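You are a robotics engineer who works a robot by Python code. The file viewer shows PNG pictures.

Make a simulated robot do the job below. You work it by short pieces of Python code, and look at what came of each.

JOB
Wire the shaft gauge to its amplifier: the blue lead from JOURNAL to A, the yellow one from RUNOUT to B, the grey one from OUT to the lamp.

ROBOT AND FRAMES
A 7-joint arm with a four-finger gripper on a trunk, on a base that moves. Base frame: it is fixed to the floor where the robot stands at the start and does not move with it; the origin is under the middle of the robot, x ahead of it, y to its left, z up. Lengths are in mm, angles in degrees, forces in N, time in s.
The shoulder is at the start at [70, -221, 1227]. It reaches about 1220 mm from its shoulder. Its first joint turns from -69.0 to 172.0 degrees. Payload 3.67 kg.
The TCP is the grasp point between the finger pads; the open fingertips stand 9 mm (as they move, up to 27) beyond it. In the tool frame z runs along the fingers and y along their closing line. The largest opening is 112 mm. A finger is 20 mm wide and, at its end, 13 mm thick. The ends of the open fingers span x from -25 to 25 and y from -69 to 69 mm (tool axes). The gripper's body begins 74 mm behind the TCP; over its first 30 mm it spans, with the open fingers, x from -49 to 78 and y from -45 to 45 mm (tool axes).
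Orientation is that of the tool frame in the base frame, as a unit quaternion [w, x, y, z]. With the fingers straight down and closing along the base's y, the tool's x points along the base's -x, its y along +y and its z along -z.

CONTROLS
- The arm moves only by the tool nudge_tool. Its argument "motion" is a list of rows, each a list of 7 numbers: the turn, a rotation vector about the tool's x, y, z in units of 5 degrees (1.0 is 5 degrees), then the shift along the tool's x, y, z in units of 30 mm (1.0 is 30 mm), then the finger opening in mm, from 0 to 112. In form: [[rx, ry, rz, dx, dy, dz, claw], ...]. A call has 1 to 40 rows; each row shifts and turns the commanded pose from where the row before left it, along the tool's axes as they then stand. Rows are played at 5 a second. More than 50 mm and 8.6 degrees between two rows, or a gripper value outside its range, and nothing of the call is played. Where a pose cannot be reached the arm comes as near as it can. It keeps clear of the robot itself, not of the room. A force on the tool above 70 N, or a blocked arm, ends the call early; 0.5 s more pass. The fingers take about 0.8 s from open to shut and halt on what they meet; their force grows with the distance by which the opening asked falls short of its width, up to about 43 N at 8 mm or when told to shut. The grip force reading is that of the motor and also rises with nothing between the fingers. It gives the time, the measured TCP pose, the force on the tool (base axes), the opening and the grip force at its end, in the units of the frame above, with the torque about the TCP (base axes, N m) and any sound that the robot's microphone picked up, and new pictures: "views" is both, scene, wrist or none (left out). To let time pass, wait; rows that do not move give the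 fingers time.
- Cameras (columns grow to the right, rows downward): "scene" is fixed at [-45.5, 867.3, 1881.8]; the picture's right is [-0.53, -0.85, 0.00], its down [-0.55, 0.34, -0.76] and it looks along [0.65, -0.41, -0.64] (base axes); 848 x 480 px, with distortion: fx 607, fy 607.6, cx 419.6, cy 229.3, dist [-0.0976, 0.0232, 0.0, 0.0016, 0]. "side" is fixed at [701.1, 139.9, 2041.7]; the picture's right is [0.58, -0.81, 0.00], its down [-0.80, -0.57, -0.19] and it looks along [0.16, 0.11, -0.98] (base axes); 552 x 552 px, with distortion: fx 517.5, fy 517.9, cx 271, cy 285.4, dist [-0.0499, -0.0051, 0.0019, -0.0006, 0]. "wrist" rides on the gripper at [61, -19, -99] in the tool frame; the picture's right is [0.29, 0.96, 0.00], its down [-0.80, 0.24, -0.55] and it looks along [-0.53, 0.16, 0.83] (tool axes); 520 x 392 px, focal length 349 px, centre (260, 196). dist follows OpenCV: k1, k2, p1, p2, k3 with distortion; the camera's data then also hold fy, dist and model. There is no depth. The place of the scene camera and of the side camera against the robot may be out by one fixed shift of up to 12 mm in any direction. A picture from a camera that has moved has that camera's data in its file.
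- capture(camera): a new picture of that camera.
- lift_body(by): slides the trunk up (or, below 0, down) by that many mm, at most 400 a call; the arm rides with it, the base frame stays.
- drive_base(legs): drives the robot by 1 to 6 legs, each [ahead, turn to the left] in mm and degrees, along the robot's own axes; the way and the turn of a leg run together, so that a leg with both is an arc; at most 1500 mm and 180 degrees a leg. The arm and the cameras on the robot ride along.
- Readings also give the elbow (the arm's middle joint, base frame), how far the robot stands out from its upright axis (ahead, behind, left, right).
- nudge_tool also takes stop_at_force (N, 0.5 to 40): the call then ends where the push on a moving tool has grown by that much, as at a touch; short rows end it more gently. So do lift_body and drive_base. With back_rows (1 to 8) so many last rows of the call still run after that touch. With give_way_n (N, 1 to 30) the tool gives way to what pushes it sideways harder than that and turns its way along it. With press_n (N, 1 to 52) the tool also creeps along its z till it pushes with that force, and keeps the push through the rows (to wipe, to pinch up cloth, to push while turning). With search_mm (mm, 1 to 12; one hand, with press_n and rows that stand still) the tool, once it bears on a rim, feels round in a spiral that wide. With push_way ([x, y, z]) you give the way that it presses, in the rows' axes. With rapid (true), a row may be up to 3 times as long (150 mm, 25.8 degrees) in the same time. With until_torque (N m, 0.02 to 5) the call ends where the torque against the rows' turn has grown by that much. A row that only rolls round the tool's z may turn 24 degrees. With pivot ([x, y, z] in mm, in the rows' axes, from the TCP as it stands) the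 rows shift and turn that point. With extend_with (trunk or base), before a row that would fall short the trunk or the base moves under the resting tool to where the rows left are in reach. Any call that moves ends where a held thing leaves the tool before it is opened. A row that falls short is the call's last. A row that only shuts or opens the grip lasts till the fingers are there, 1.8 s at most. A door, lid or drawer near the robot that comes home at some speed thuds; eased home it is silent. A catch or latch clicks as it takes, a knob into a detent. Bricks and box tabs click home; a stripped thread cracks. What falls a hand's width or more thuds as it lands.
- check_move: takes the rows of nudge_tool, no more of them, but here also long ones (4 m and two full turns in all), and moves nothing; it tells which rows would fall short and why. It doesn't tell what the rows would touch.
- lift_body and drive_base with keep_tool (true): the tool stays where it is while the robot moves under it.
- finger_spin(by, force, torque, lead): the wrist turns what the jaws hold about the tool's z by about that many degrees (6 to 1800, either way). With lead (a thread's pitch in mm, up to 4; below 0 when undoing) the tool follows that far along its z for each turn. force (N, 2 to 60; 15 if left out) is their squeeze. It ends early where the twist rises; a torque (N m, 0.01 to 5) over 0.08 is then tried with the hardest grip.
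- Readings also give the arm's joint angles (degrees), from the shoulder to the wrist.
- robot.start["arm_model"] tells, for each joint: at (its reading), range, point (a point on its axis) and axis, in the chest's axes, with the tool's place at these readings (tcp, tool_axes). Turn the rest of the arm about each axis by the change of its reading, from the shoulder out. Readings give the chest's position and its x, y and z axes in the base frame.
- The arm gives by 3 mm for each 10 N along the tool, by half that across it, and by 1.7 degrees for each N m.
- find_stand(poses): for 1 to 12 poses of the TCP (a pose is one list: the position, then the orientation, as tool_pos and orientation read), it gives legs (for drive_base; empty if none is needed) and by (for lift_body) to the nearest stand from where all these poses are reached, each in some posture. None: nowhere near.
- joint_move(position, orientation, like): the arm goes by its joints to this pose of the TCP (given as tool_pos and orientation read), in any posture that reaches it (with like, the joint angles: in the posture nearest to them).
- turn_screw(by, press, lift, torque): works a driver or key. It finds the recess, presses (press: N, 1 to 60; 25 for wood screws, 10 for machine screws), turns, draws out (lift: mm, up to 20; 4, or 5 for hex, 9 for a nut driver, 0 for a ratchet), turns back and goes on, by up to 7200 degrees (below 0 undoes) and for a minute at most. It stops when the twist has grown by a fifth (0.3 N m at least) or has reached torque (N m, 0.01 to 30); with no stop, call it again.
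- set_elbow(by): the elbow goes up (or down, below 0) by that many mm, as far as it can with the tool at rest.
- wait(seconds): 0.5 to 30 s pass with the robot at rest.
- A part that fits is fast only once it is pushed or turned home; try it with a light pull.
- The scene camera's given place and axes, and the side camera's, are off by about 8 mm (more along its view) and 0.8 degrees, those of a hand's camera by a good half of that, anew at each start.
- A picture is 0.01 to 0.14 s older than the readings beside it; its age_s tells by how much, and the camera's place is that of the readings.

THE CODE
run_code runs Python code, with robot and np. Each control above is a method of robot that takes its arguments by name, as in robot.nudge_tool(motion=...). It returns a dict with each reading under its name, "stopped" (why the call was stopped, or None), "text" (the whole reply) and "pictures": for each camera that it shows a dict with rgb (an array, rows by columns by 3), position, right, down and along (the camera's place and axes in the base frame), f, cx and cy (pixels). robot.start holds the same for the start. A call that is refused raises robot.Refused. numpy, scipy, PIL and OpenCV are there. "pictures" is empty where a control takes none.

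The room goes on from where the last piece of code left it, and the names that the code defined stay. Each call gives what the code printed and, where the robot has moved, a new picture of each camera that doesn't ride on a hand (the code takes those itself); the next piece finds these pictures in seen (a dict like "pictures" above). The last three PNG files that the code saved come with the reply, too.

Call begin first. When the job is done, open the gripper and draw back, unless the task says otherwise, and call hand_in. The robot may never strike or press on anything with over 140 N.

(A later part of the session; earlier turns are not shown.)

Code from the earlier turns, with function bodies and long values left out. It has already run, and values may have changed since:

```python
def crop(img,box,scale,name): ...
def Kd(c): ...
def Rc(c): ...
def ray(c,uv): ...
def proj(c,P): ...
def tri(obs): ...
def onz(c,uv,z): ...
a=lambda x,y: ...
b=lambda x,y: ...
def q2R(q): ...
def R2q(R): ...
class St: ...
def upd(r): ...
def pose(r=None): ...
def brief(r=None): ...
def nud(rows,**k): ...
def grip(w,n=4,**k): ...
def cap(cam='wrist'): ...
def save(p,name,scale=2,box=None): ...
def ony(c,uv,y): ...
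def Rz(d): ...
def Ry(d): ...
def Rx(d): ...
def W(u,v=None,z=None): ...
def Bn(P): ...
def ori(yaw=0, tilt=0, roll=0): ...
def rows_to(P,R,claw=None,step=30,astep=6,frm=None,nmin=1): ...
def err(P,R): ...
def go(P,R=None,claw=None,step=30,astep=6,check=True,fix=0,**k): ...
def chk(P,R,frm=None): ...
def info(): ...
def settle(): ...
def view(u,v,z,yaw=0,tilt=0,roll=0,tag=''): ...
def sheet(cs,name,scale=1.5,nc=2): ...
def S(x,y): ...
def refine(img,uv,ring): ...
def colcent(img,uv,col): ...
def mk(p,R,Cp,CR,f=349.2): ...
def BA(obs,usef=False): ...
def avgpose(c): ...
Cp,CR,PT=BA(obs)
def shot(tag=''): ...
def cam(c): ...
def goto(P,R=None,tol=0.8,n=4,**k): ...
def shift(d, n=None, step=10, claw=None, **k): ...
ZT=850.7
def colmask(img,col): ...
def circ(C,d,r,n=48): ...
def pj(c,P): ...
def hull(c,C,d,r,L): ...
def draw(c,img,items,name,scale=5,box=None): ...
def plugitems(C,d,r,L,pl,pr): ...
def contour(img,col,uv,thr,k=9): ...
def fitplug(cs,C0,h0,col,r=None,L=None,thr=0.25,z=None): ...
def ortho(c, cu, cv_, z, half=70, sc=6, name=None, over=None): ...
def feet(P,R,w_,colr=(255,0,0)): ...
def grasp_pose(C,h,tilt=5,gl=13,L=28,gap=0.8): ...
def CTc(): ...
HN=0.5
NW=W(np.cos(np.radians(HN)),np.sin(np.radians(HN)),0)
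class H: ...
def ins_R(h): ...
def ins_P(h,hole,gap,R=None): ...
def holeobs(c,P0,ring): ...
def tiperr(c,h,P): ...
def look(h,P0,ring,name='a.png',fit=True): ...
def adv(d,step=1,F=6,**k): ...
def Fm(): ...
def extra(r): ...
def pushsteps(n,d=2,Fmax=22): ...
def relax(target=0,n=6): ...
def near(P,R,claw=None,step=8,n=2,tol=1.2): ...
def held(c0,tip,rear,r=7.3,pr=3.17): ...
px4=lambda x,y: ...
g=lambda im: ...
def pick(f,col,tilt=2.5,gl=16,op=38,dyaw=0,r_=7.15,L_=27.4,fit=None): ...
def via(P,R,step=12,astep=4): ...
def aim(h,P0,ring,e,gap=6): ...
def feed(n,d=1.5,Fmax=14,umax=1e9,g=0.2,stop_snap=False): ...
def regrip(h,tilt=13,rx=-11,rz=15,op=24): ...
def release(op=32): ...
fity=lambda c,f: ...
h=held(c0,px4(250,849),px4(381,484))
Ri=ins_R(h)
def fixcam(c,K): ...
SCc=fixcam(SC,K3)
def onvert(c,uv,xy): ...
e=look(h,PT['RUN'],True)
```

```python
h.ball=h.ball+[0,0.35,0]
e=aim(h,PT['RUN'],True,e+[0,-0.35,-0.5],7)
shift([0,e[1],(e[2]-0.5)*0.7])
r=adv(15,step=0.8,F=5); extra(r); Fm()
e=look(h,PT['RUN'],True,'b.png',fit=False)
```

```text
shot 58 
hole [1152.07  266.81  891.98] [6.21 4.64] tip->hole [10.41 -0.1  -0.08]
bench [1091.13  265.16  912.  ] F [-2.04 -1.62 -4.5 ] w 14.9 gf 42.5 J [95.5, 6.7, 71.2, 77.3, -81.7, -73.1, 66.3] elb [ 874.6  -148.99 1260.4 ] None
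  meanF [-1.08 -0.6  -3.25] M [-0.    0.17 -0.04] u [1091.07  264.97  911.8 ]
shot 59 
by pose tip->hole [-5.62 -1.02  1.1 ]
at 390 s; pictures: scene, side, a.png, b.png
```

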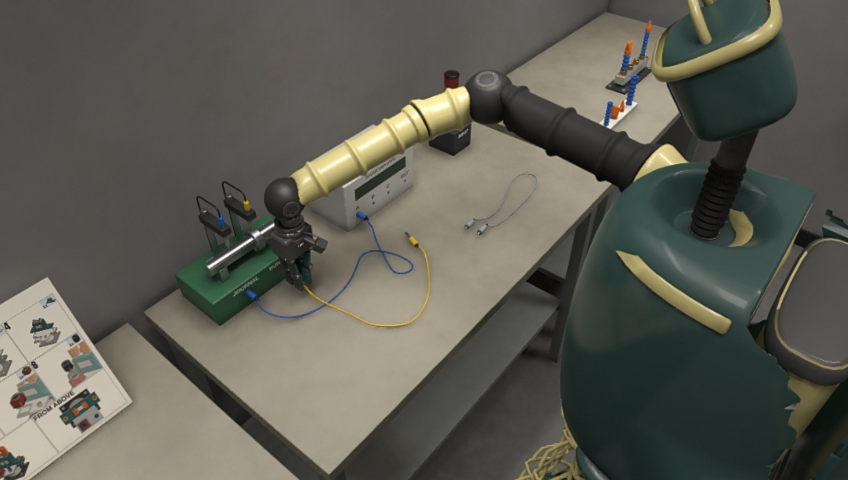

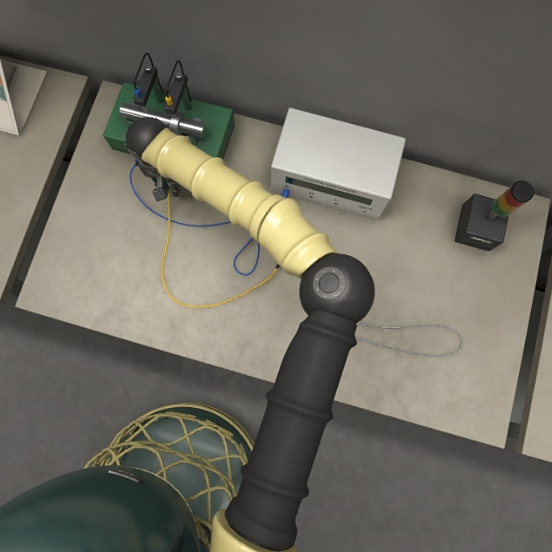

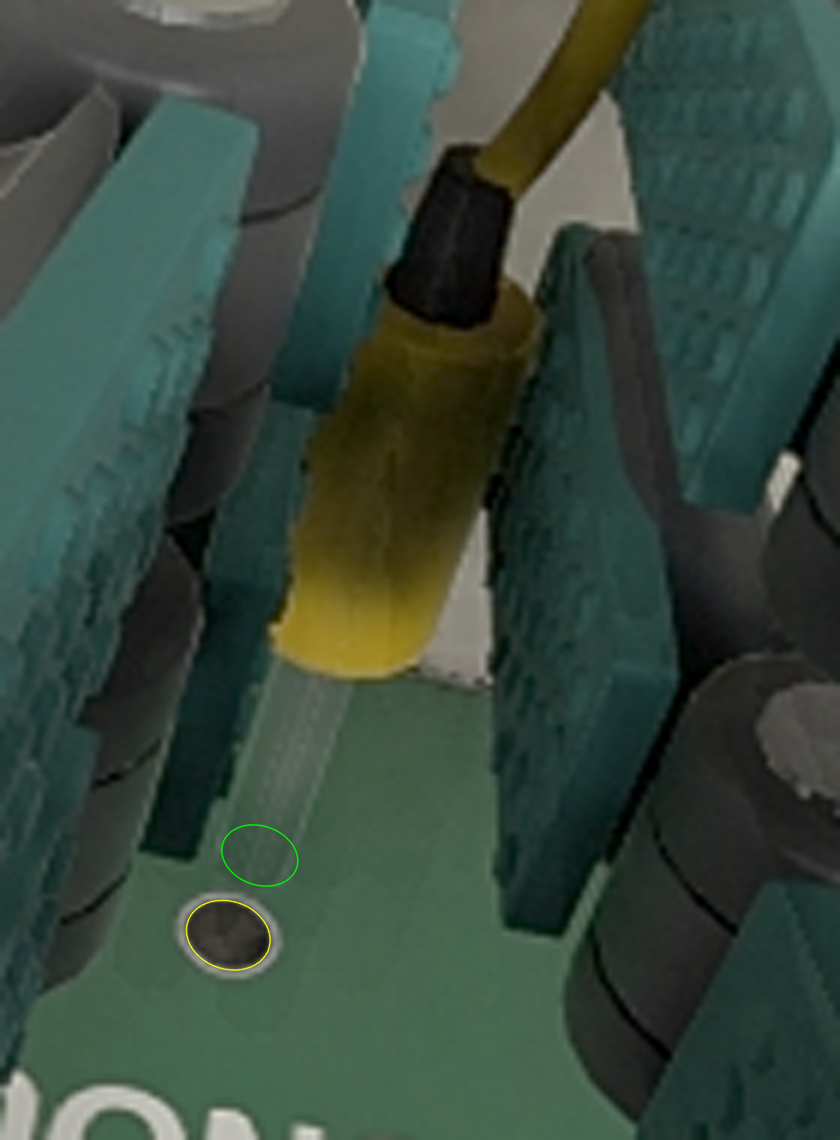

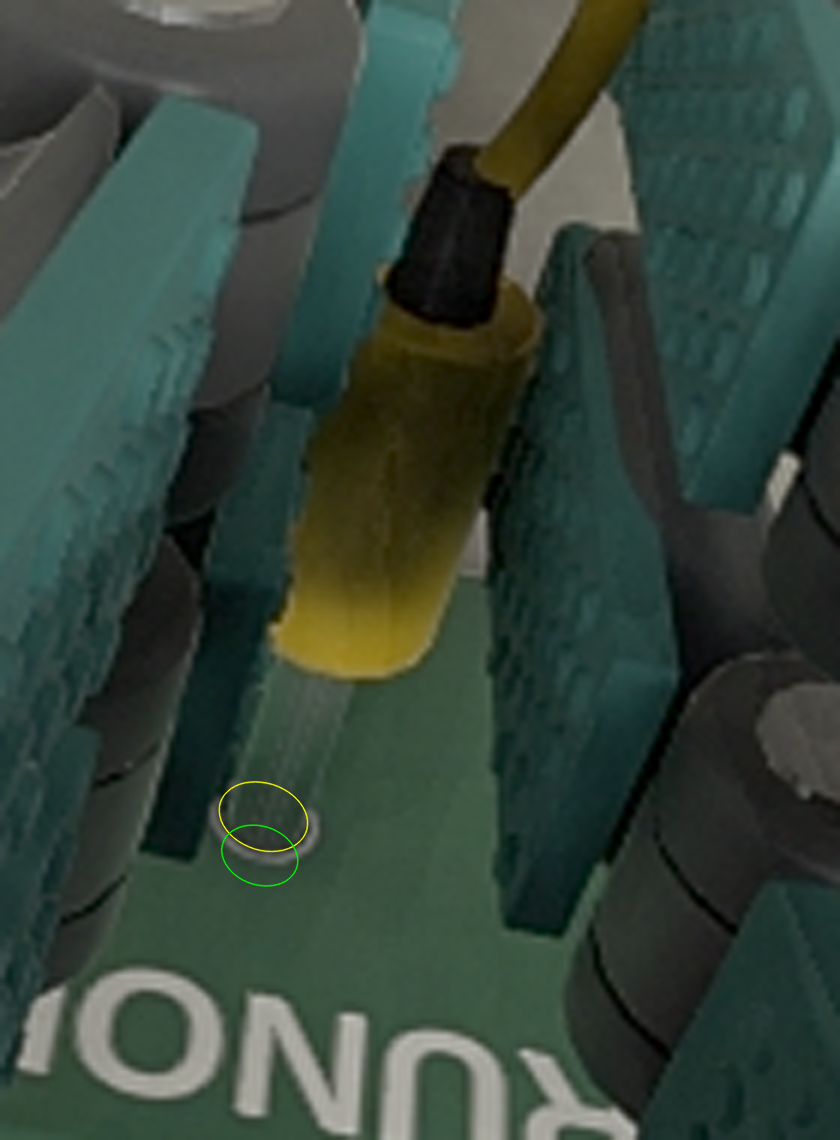

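```python
shift([0,-0.1,-0.7]); settle()
feed(9,2.5,8.5,umax=1106)
feed(14,1.2,15.5)
e=look(h,PT['RUN'],True,'b.png',fit=False)
```

```text
0 u [1092.3   264.54  909.8 ] F [-1.2  -0.58 -2.06] M [-0.01  0.14 -0.06] w 14.9
1 u [1094.83  264.83  910.4 ] F [-1.42 -0.86 -0.91] M [-0.03 -0.01 -0.01] w 14.9
2 u [1095.81  264.92  911.2 ] F [-3.69 -0.12 -0.04] M [-0.01  0.07  0.04] w 14.9
3 u [1100.14  264.58  910.9 ] F [-1.94  0.78  0.17] M [-0.02  0.03  0.  ] w 14.9
4 u [1101.12  264.98  909.3 ] F [-3.2   0.58  0.53] M [0.06 0.05 0.02] w 14.9
5 u [1103.68  264.73  910.5 ] F [-6.75 -0.67  0.48] M [-0.02  0.1  -0.09] w 14.9
6 u [1104.47  264.25  910.7 ] F [-11.25  -1.27   0.85] M [-0.    0.17 -0.12] w 14.9
0 u [1104.81  264.02  910.7 ] F [-12.46  -0.71   0.6 ] M [ 0.02  0.21 -0.1 ] w 14.9
1 u [1106.66  265.07  911.3 ] F [-11.11   1.21  -1.72] M [ 0.02  0.31 -0.02] w 14.9
2 u [1109.9   266.17  910.4 ] F [-10.4    0.5    0.41] M [-0.    0.17 -0.08] w 14.9
3 u [1109.99  266.14  910.4 ] F [-10.21   0.44  -0.24] M [ 0.01  0.15 -0.01] w 14.9
4 u [1108.8   264.23  910.3 ] F [-9.98  0.69  0.52] M [ 0.04  0.15 -0.02] w 14.9
5 u [1110.85  263.73  911.1 ] F [-9.82 -0.89  0.53] M [-0.01  0.16 -0.11] w 14.9
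6 u [1112.29  265.45  910.1 ] F [-9.99  0.41  0.47] M [-0.    0.17 -0.04] w 14.9
  >> ['heard: snap']
7 u [1112.82  264.84  910.  ] F [-10.     0.69   0.31] M [-0.01  0.15 -0.01] w 14.9
8 u [1114.76  265.87  910.7 ] F [-10.52   1.26   0.63] M [ 0.01  0.19 -0.05] w 14.9
9 u [1114.83  266.05  910.9 ] F [-15.03  -1.11   0.7 ] M [-0.02  0.22 -0.15] w 14.9
10 u [1114.9   266.24  910.9 ] F [-18.86  -2.62   0.68] M [-0.02  0.27 -0.2 ] w 14.9
shot 60 
by pose tip->hole [-28.86  -1.21   1.49]
at 411 s; pictures: scene, side, b.png
```

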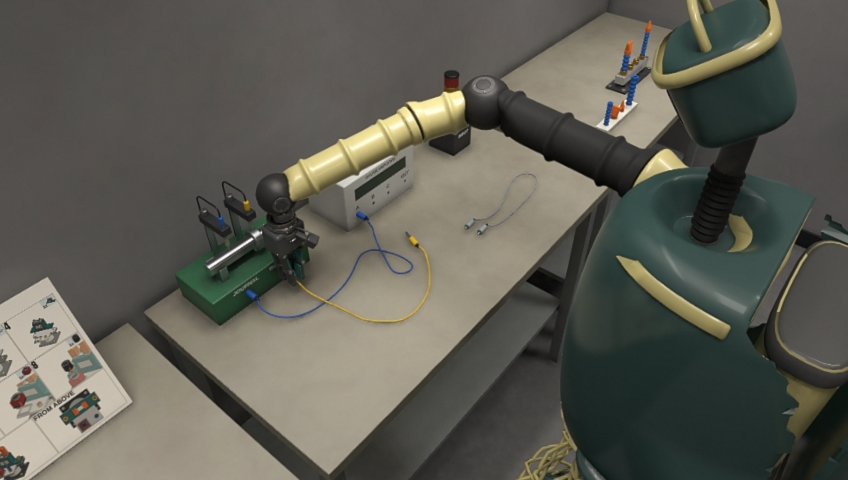

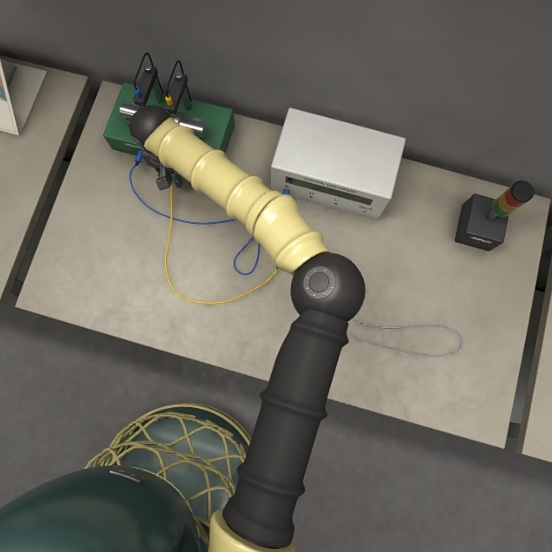

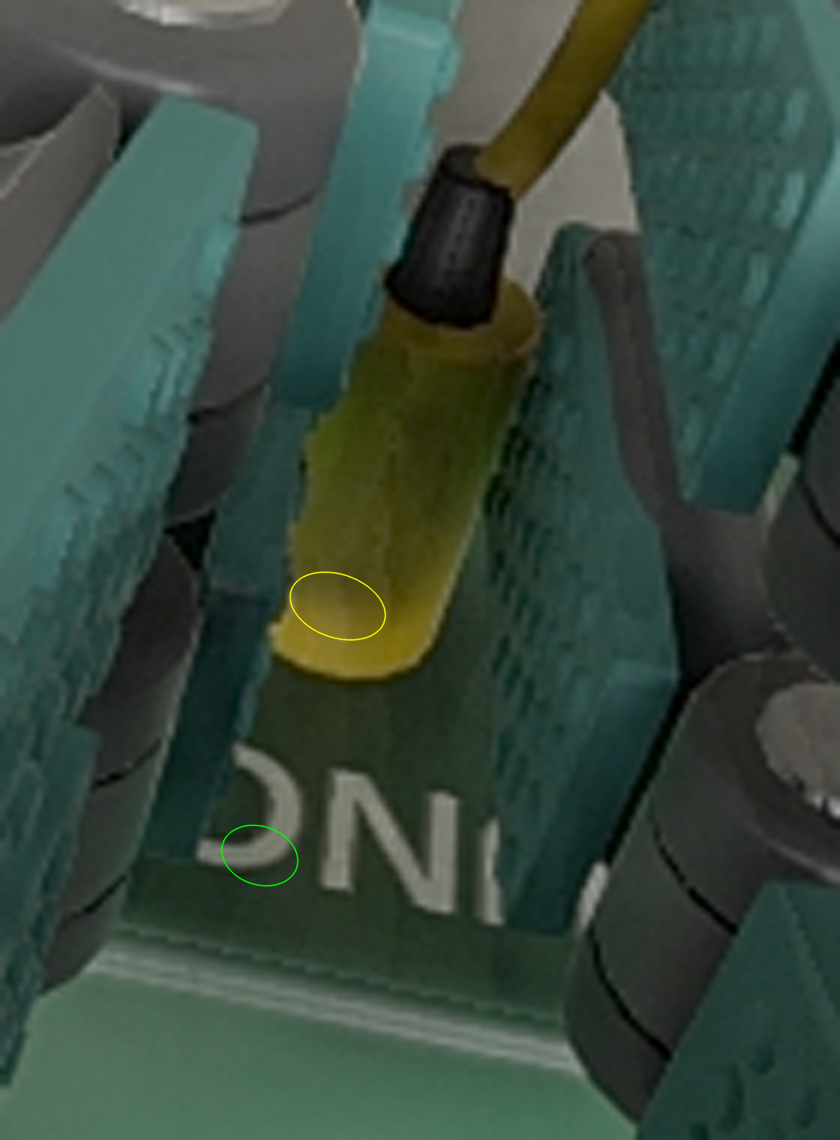

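```python
c=release(); save(g(c['rgb']),'b.png',4,(160,100,360,340))
sc=cap('scene')
Pa=onz(SCc,(414,241),ZT+7); Pb=onz(SCc,(406,233),ZT+7); print(Bn(Pa),Bn(Pb))
go(W(990,100,1000),ori(0,3),step=25,check=False)
go(W(970,-60,990),ori(-5,3),claw=80,step=25,check=False)
go(Pa+W(-25,0,80),ori(-5,3),step=15,check=False); settle(); info()
c=shot('y2'); save(c,'c.png',2)
```

```text
relax [-4.27 -0.31  0.08] u [1114.86  266.15  910.7 ] F [-7.61 -0.67  0.22]
 relax [-2.02 -0.08  0.03] u [1114.7   265.99  910.4 ] F [-1.01  0.65  0.61]
 relax [-0.7   0.08  0.07] u [1114.7   265.99  910.5 ] F [-0.34  0.65 -1.78]
 relax [-0.57  0.08 -0.21] u [1114.76  265.87  910.5 ] F [ 1.66  2.37 -2.04]
 relax [ 0.33  0.28 -0.24] u [1114.76  265.87  910.5 ] F [ 1.55  2.31 -2.17]
 relax [ 0.31  0.28 -0.26] u [1114.7   265.99  910.4 ] F [-0.71  0.97  0.27]
shot 61 released
bench [1061.93  263.63  969.1 ] F [-0.41 -0.28  0.7 ] w 32.1 gf 0.0 J [102.2, 8.6, 71.5, 83.7, -77.5, -74.6, 69.4] elb [ 860.29 -160.96 1303.  ] None
[993.91 -35.69 857.7 ] [1030.27  -46.93  857.7 ]
bench [969.64 -36.18 937.5 ] F [-0.68 -1.35 -0.1 ] w 79.7 gf 0.1 J [106.4, 41.3, 62.0, 113.3, -88.2, -68.8, 73.8] elb [ 748.63 -437.87 1320.5 ] None
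shot 62 y2
at 429 s; pictures: scene, side, b.png, c.png
```

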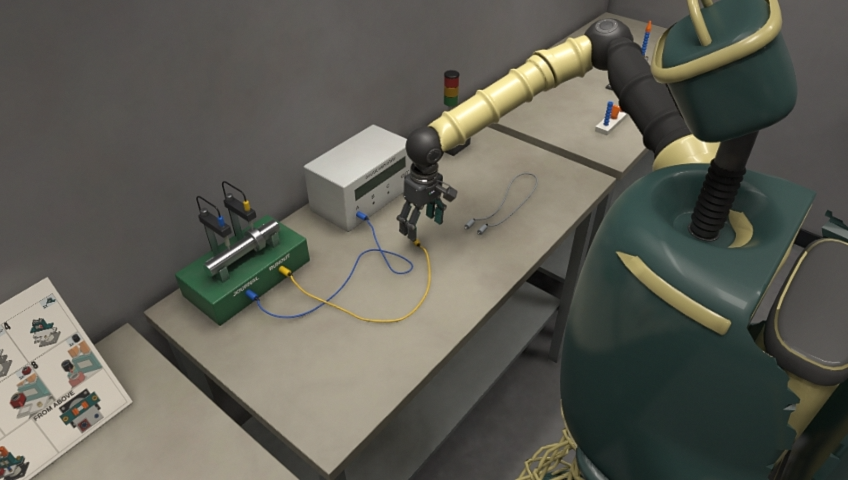

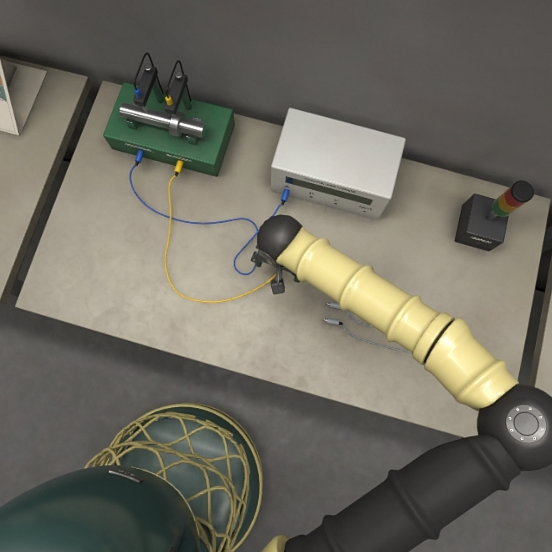

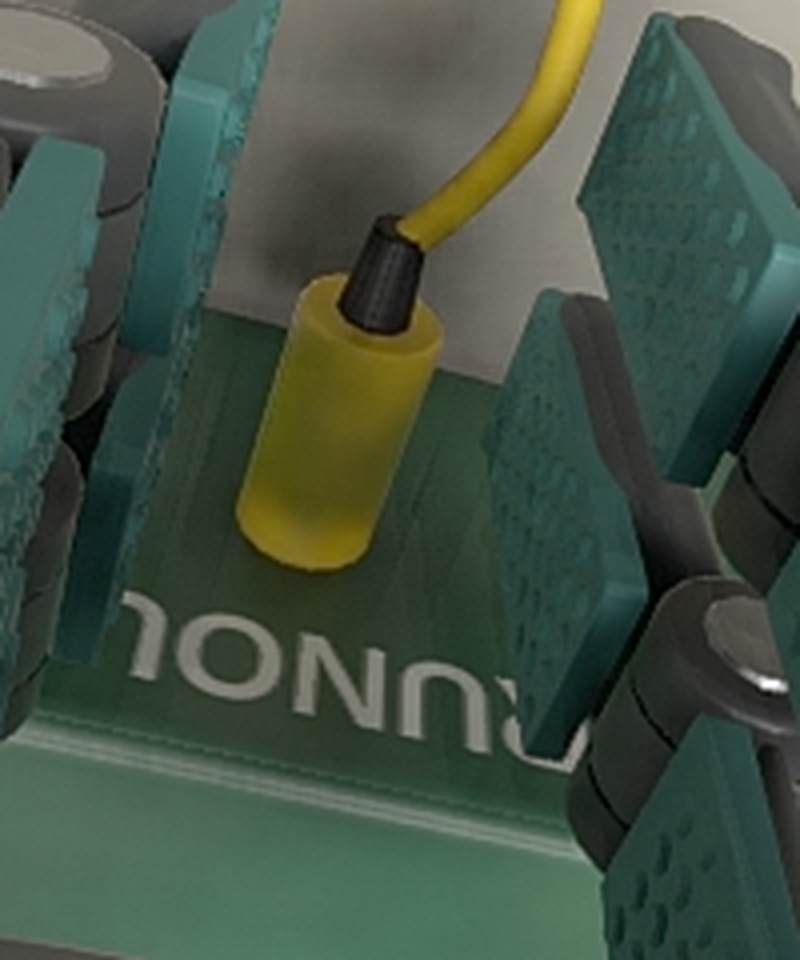

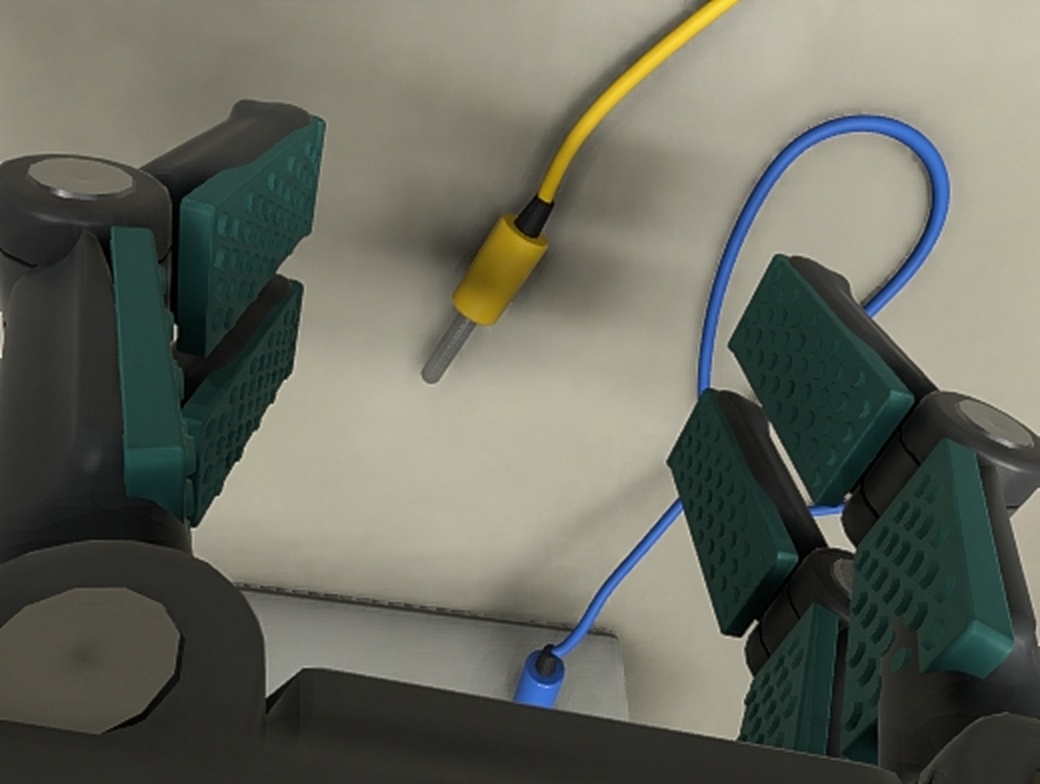

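```python
f=fitplug([c],Pa,-20,'y',thr=0.5)
c,f=pick(f,'y',tilt=2,gl=16,op=32,dyaw=0,fit=fity)
r=nud([[0,0,0,0,0,0,w_] for w_ in (26,20,14,8,2,0,0,0)]); info()
c0=shot('closed')
shift([0,0,12],step=2); info(); c1=shot('lift')
save(np.hstack([c0['rgb'][60:320,160:360],c1['rgb'][60:320,160:360]]),'a.png',4)
```

```text
plug [993.09 -39.4  857.91] head -20.75 r 7.21 L 27.28 rms 0.28
near [-0.06 -0.71  0.56] [-0.14  0.18 -0.27]
shot 63 pre
plug [993.42 -39.76 857.98] head -20.17 r 7.28 L 27.35 rms 0.85
corr [ 0.44  0.06 -5.16]
bench [971.11 -32.24 877.5 ] F [-0.03  0.22  1.2 ] w 32.0 gf 0.0 J [101.4, 39.1, 59.8, 110.6, -91.3, -65.2, 89.7] elb [ 767.59 -420.41 1298.8 ] stopped in row 13: the force on the tool changed by as much as was asked; the commanded pose now lies on the row's line, as far along as the tool got
shot 64 down
plug [992.77 -39.8  857.98] head -20.41 r 7.28 L 27.35 rms 0.89
centre in tool [-22.46   0.63  20.26]
bench [971.63 -31.04 878.4 ] F [-0.78  0.8   1.6 ] w 14.9 gf 41.2 J [101.5, 39.0, 59.6, 110.8, -91.7, -65.2, 90.1] elb [ 768.26 -420.01 1298.3 ] None
shot 65 closed
bench [971.83 -33.23 890.3 ] F [ 0.72 -0.36 -0.4 ] w 14.9 gf 40.9 J [102.6, 39.2, 59.8, 111.0, -90.7, -65.8, 89.7] elb [ 763.97 -421.38 1306.7 ] None
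shot 66 lift
at 439 s; pictures: scene, side, a.png
```

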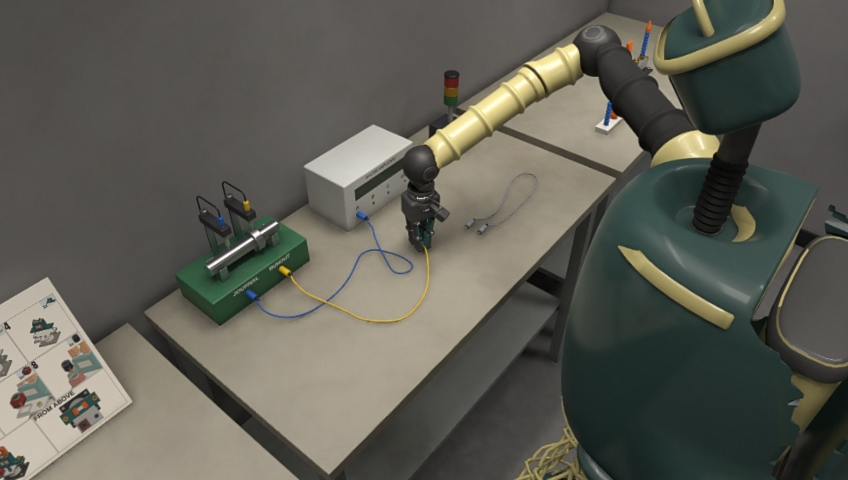

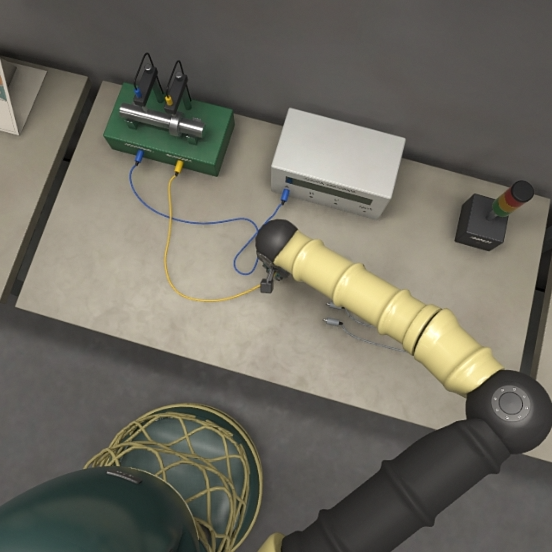

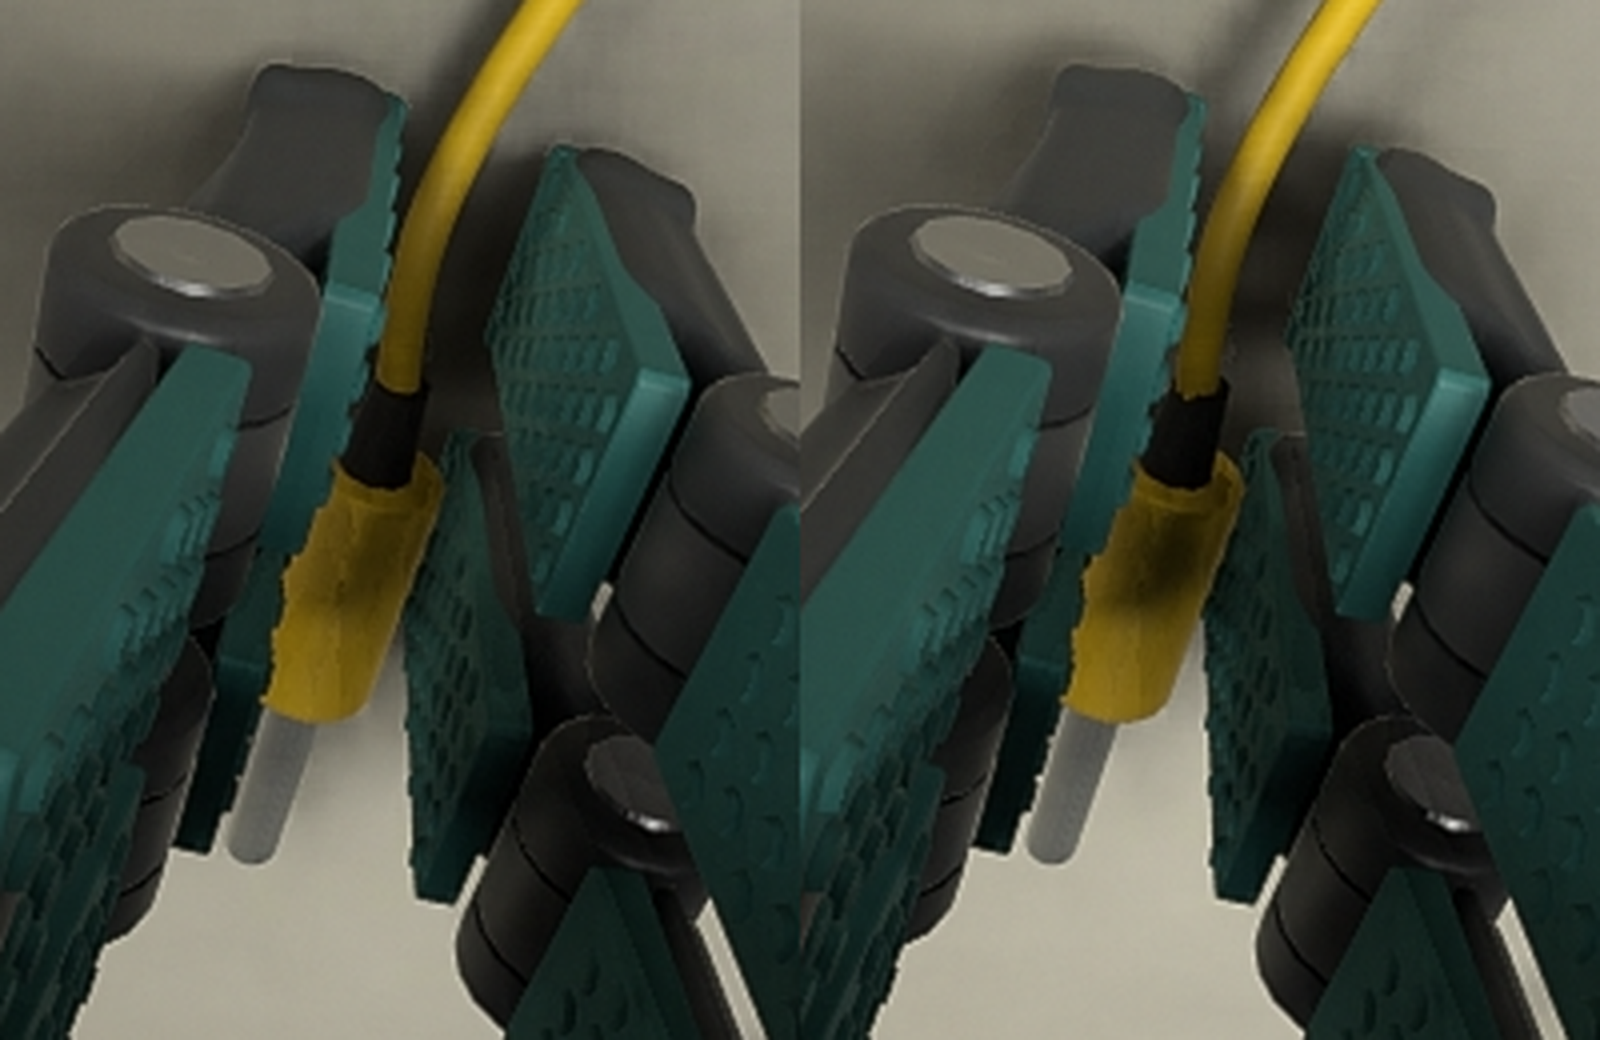

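```python
h=held(c0,px4(252,841),px4(385,475)); Ri=ins_R(h)
via(W(985,-45,915),ori(-12,2),step=6)
via(ins_P(h,PT['B'],35),Ri,step=8)
near(ins_P(h,PT['B'],15),Ri); settle()
e=look(h,PT['B'],False)
e=aim(h,PT['B'],False,e+[0,0,-1.0],7)
```

```text
ball [-66.     1.01  22.53] rear [-10.2    2.01  20.64] len 55.84 d [-1.   -0.02  0.03] tilt 1.94 yaw -1.02
bench [984.11 -42.99 914.8 ] F [ 0.53 -0.29 -0.5 ] w 14.9 gf 41.1 J [104.1, 40.1, 60.7, 109.8, -87.9, -67.3, 78.1] elb [ 760.07 -425.64 1315.9 ] None
bench [1050.59  -61.56  911.2 ] F [0.44 0.06 0.  ] w 14.9 gf 40.6 J [102.1, 38.7, 62.0, 100.4, -85.6, -67.3, 56.2] elb [ 767.59 -417.66 1305.4 ] None
near [-0.56  0.79 -0.6 ] [-0.11  0.02 -0.25]
shot 67 
hole [1153.23  -59.11  893.22] [6.85 5.42] tip->hole [18.5  -0.75  1.05]
shot 68 
hole [1153.21  -57.45  894.19] [6.95 5.35] tip->hole [10.07 -0.34  1.34]
at 447 s; pictures: scene, side, a.png
```

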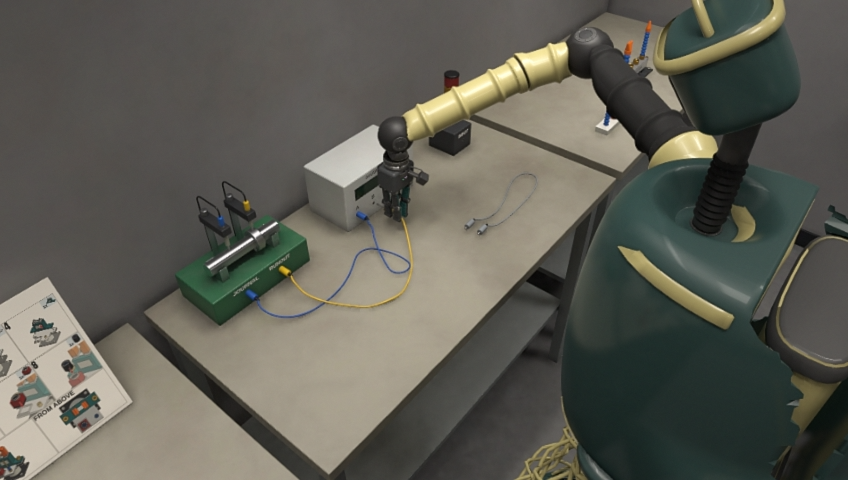

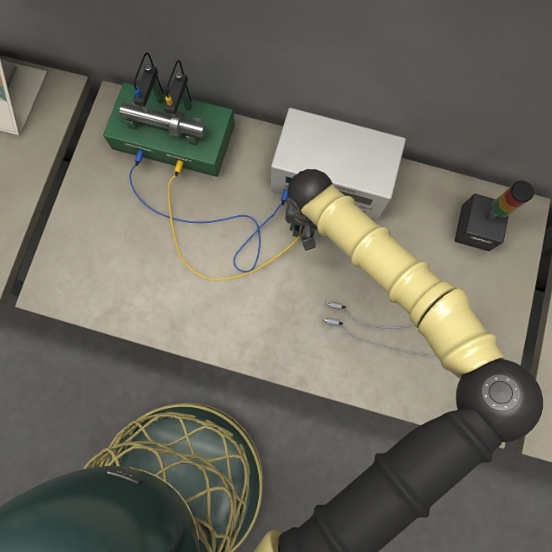

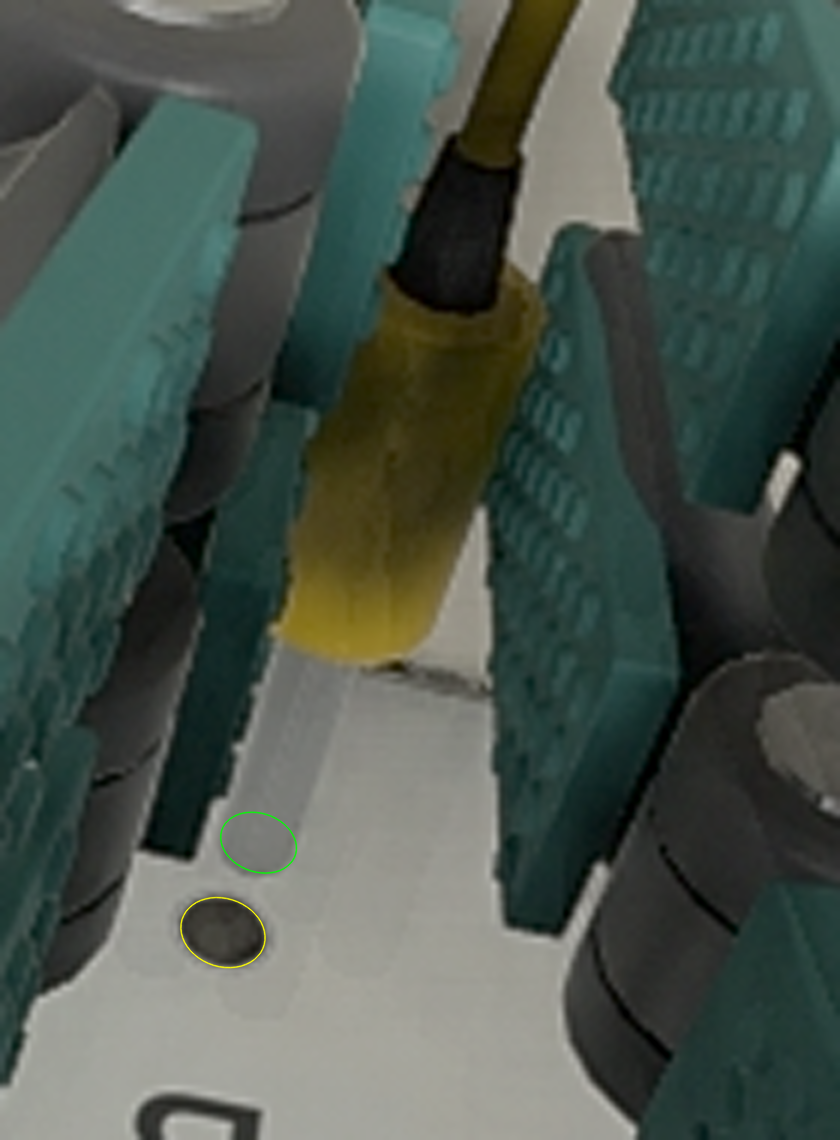

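```python
shift([0,-0.45,0.1])
r=adv(15,step=0.8,F=5); extra(r); Fm()
e=look(h,PT['B'],False,'a.png',fit=False)
if not r['stopped']:
    feed(9,2.0,12,umax=1105)
    e=look(h,PT['B'],False,'b.png',fit=False)
```

```text
bench [1088.54  -61.37  914.  ] F [-1.69  1.22 -1.7 ] w 14.9 gf 41.2 J [101.6, 36.2, 62.3, 94.2, -83.0, -67.6, 51.8] elb [ 783.02 -401.52 1303.4 ] stopped in row 18: the force on the tool changed by as much as was asked; the commanded pose now lies on the row's line, as far along as the tool got
  >> ["stopped in row 18: the force on the tool changed by as much as was asked; the commanded pose now lies on the row's line, as far along as the tool got"]
  meanF [-2.29  0.92 -2.03] M [0.06 0.15 0.08] u [1088.54  -61.37  914.  ]
shot 69 
by pose tip->hole [-1.84  0.74 -0.54]
at 452 s; pictures: scene, side, a.png
```

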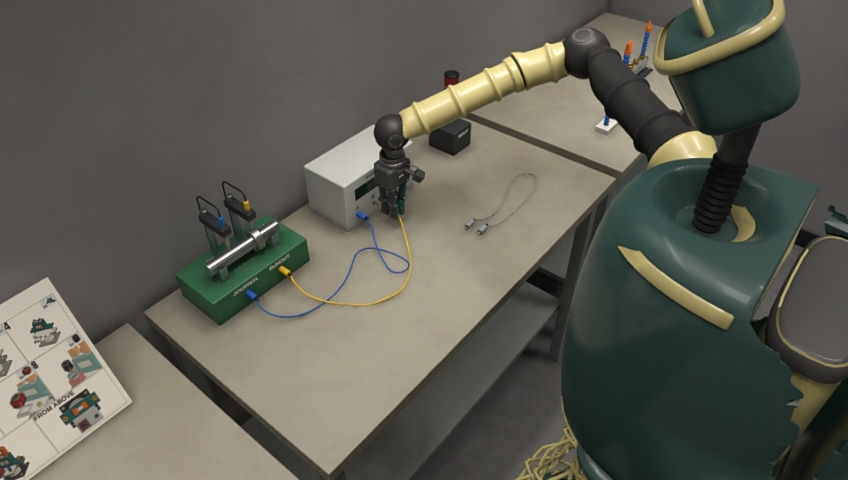

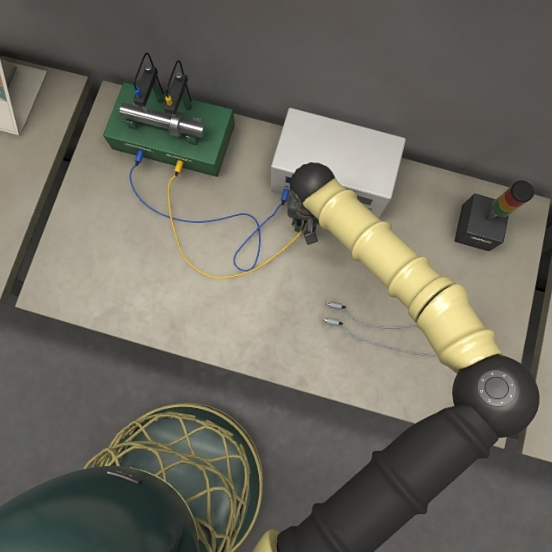

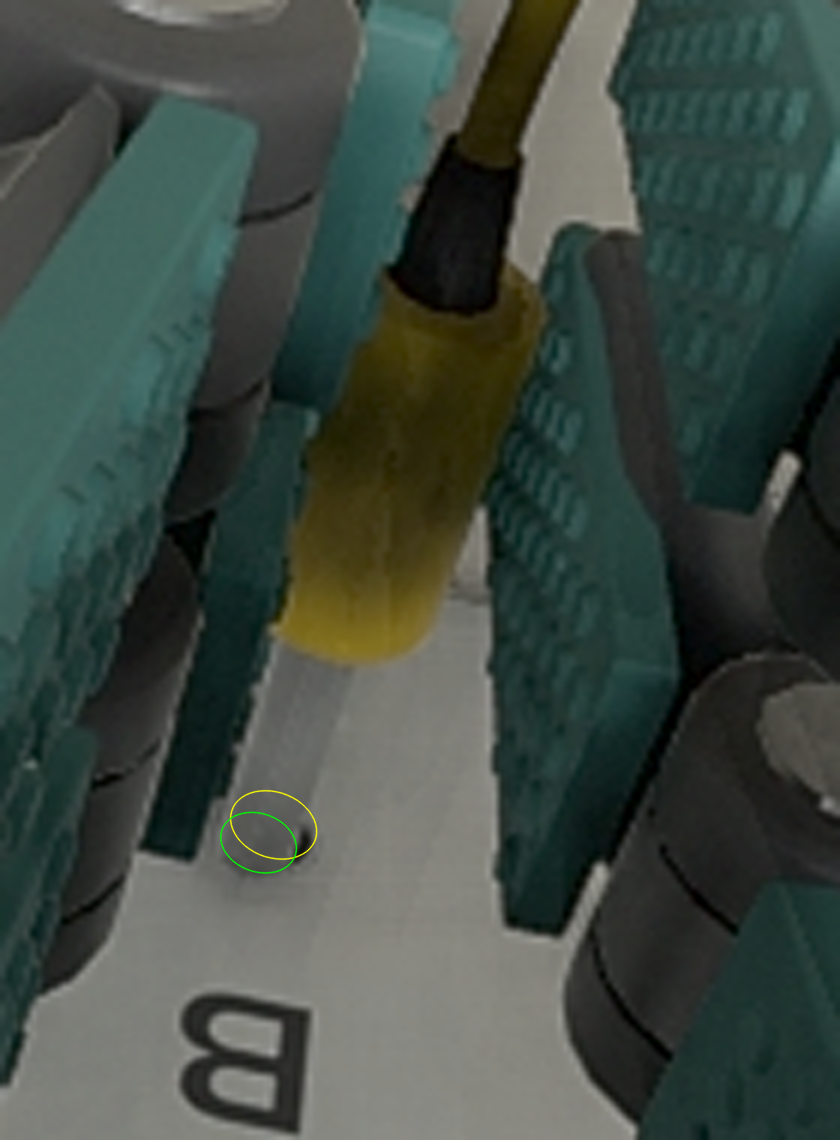

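```python
shift([0,0.35,-0.6]); settle()
feed(4,1.0,7)
e=look(h,PT['B'],False,'a.png',fit=False)
```

```text
0 u [1088.45  -61.02  912.8 ] F [-2.89  0.38 -1.19] M [-0.01  0.11 -0.02] w 14.9
1 u [1089.31  -60.68  912.8 ] F [-3.56  0.36 -3.59] M [0.03 0.29 0.04] w 14.9
2 u [1091.43  -60.99  912.3 ] F [-1.58  1.22 -3.38] M [-0.01  0.29  0.05] w 14.9
3 u [1091.58  -61.15  912.1 ] F [-0.72  1.56 -2.77] M [0.04 0.2  0.09] w 14.9
shot 70 
by pose tip->hole [-5.08 -0.53  1.46]
at 458 s; pictures: scene, side, a.png
```

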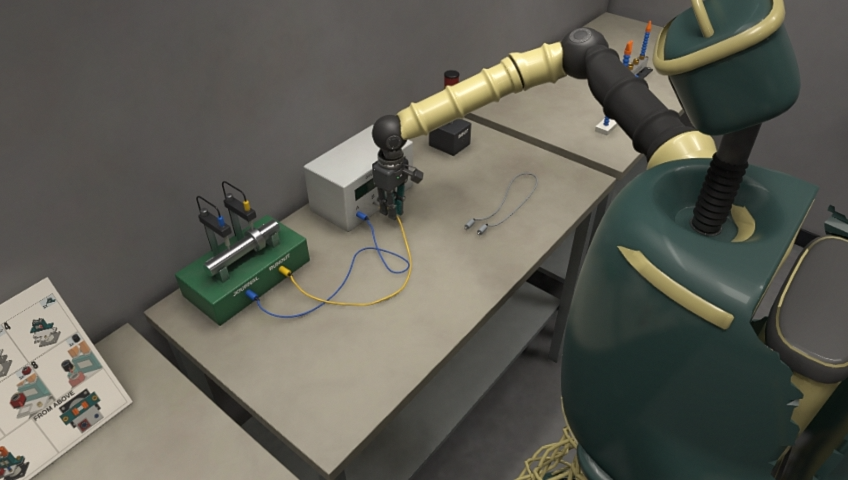

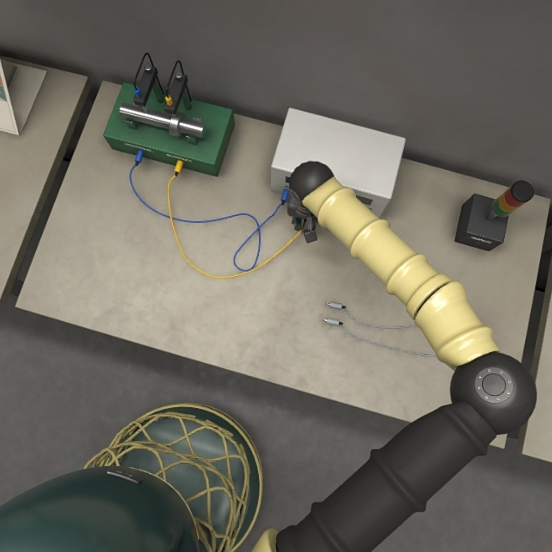

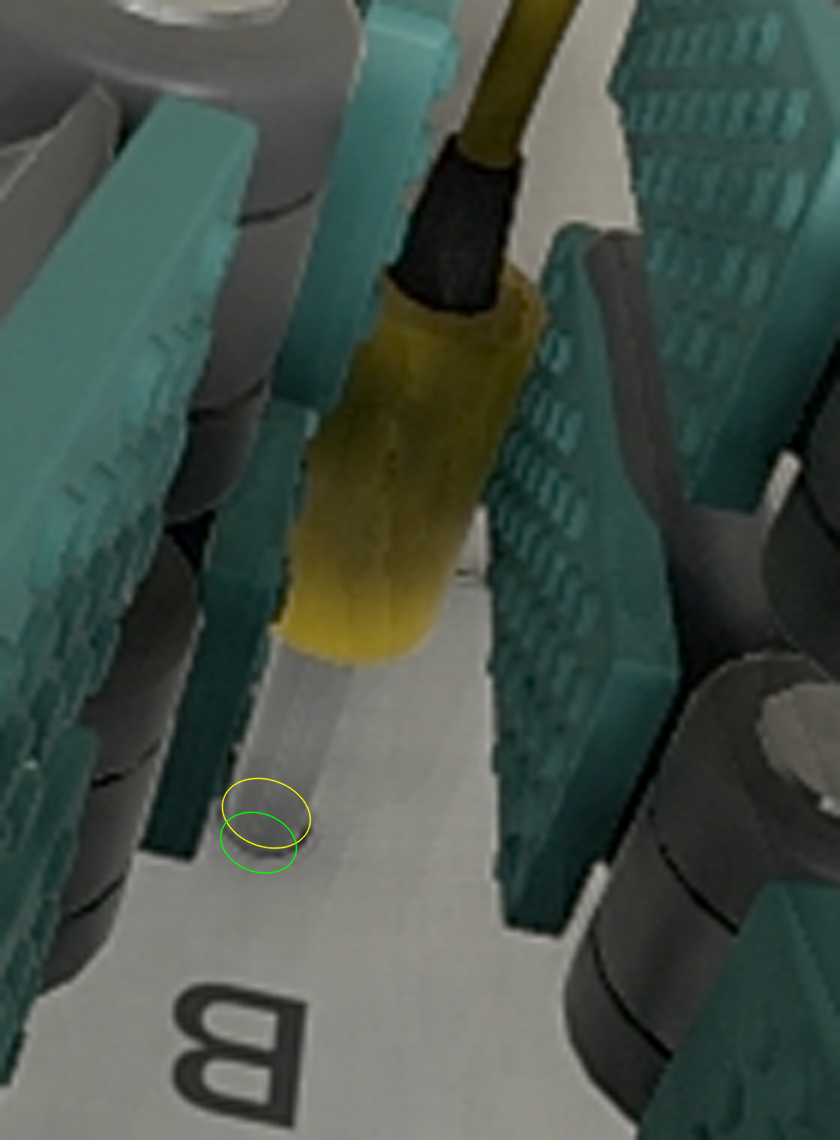

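```python
shift([0,0.2,-0.6]); settle()
feed(10,2.0,11.5,umax=1104.5)
def regrip(h,tilt=13,rx=-11,rz=15,op=24):
    relax(0)
    c=shot('before regrip'); rear=c['p']+c['R']@h.rear
    r=nud([[0,0,0,0,0,0,w_] for w_ in (10,16,20,op,op)]); extra(r)
    shift([-2,0,0],step=1)
    R2=ori(HN,tilt); P2=rear-R2@np.array([rx,h.rear[1],rz])
    r=go(P2,R2,step=1.5,astep=1.5,check=False,stop_at_force=6); extra(r); settle(); info()
    return rear
rear=regrip(h)
c=shot('regrip'); 
draw(cam(c),g(c['rgb']),plugitems(rear+NW*14,NW,7.2,28,30.3,3.17),'a.png',5,(160,100,360,340));
```

```text
0 u [1093.74  -60.42  910.6 ] F [-0.67  0.71 -1.49] M [-0.02  0.09 -0.01] w 14.9
1 u [1096.06  -59.53  911.3 ] F [-0.04 -0.09 -1.21] M [-0.02  0.02 -0.02] w 14.9
2 u [1097.41  -60.84  909.7 ] F [-1.4  -0.95  0.89] M [ 0.   -0.02 -0.05] w 14.9
3 u [1098.86  -60.92  910.4 ] F [-2.61  0.85 -0.99] M [0.03 0.09 0.06] w 14.9
4 u [1102.94  -60.75  910.  ] F [-2.99 -0.25  0.42] M [-0.03  0.02 -0.02] w 14.9
5 u [1103.57  -61.07  910.8 ] F [-2.71 -0.22  0.6 ] M [-0.02  0.04 -0.05] w 14.9
6 u [1104.54  -59.18  911.  ] F [-5.47 -0.7   0.94] M [ 0.01  0.05 -0.05] w 14.9
 relax [-1.09 -0.08  0.11] u [1104.57  -59.41  911.1 ] F [-1.14  0.09 -1.66]
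 relax [-0.23  0.01 -0.2 ] u [1104.57  -59.41  911.1 ] F [-1.03  0.46 -1.97]
 relax [-0.21  0.06 -0.24] u [1104.57  -59.41  911.1 ] F [-1.    0.79 -2.  ]
shot 71 before regrip
bench [1102.26  -59.35  901.2 ] F [0.07 0.82 0.1 ] w 23.6 gf 0.0 J [102.2, 37.2, 60.1, 98.5, -95.5, -59.7, 61.6] elb [ 775.62 -406.69 1306.  ] None
shot 72 regrip
at 475 s; pictures: scene, side, a.png
```

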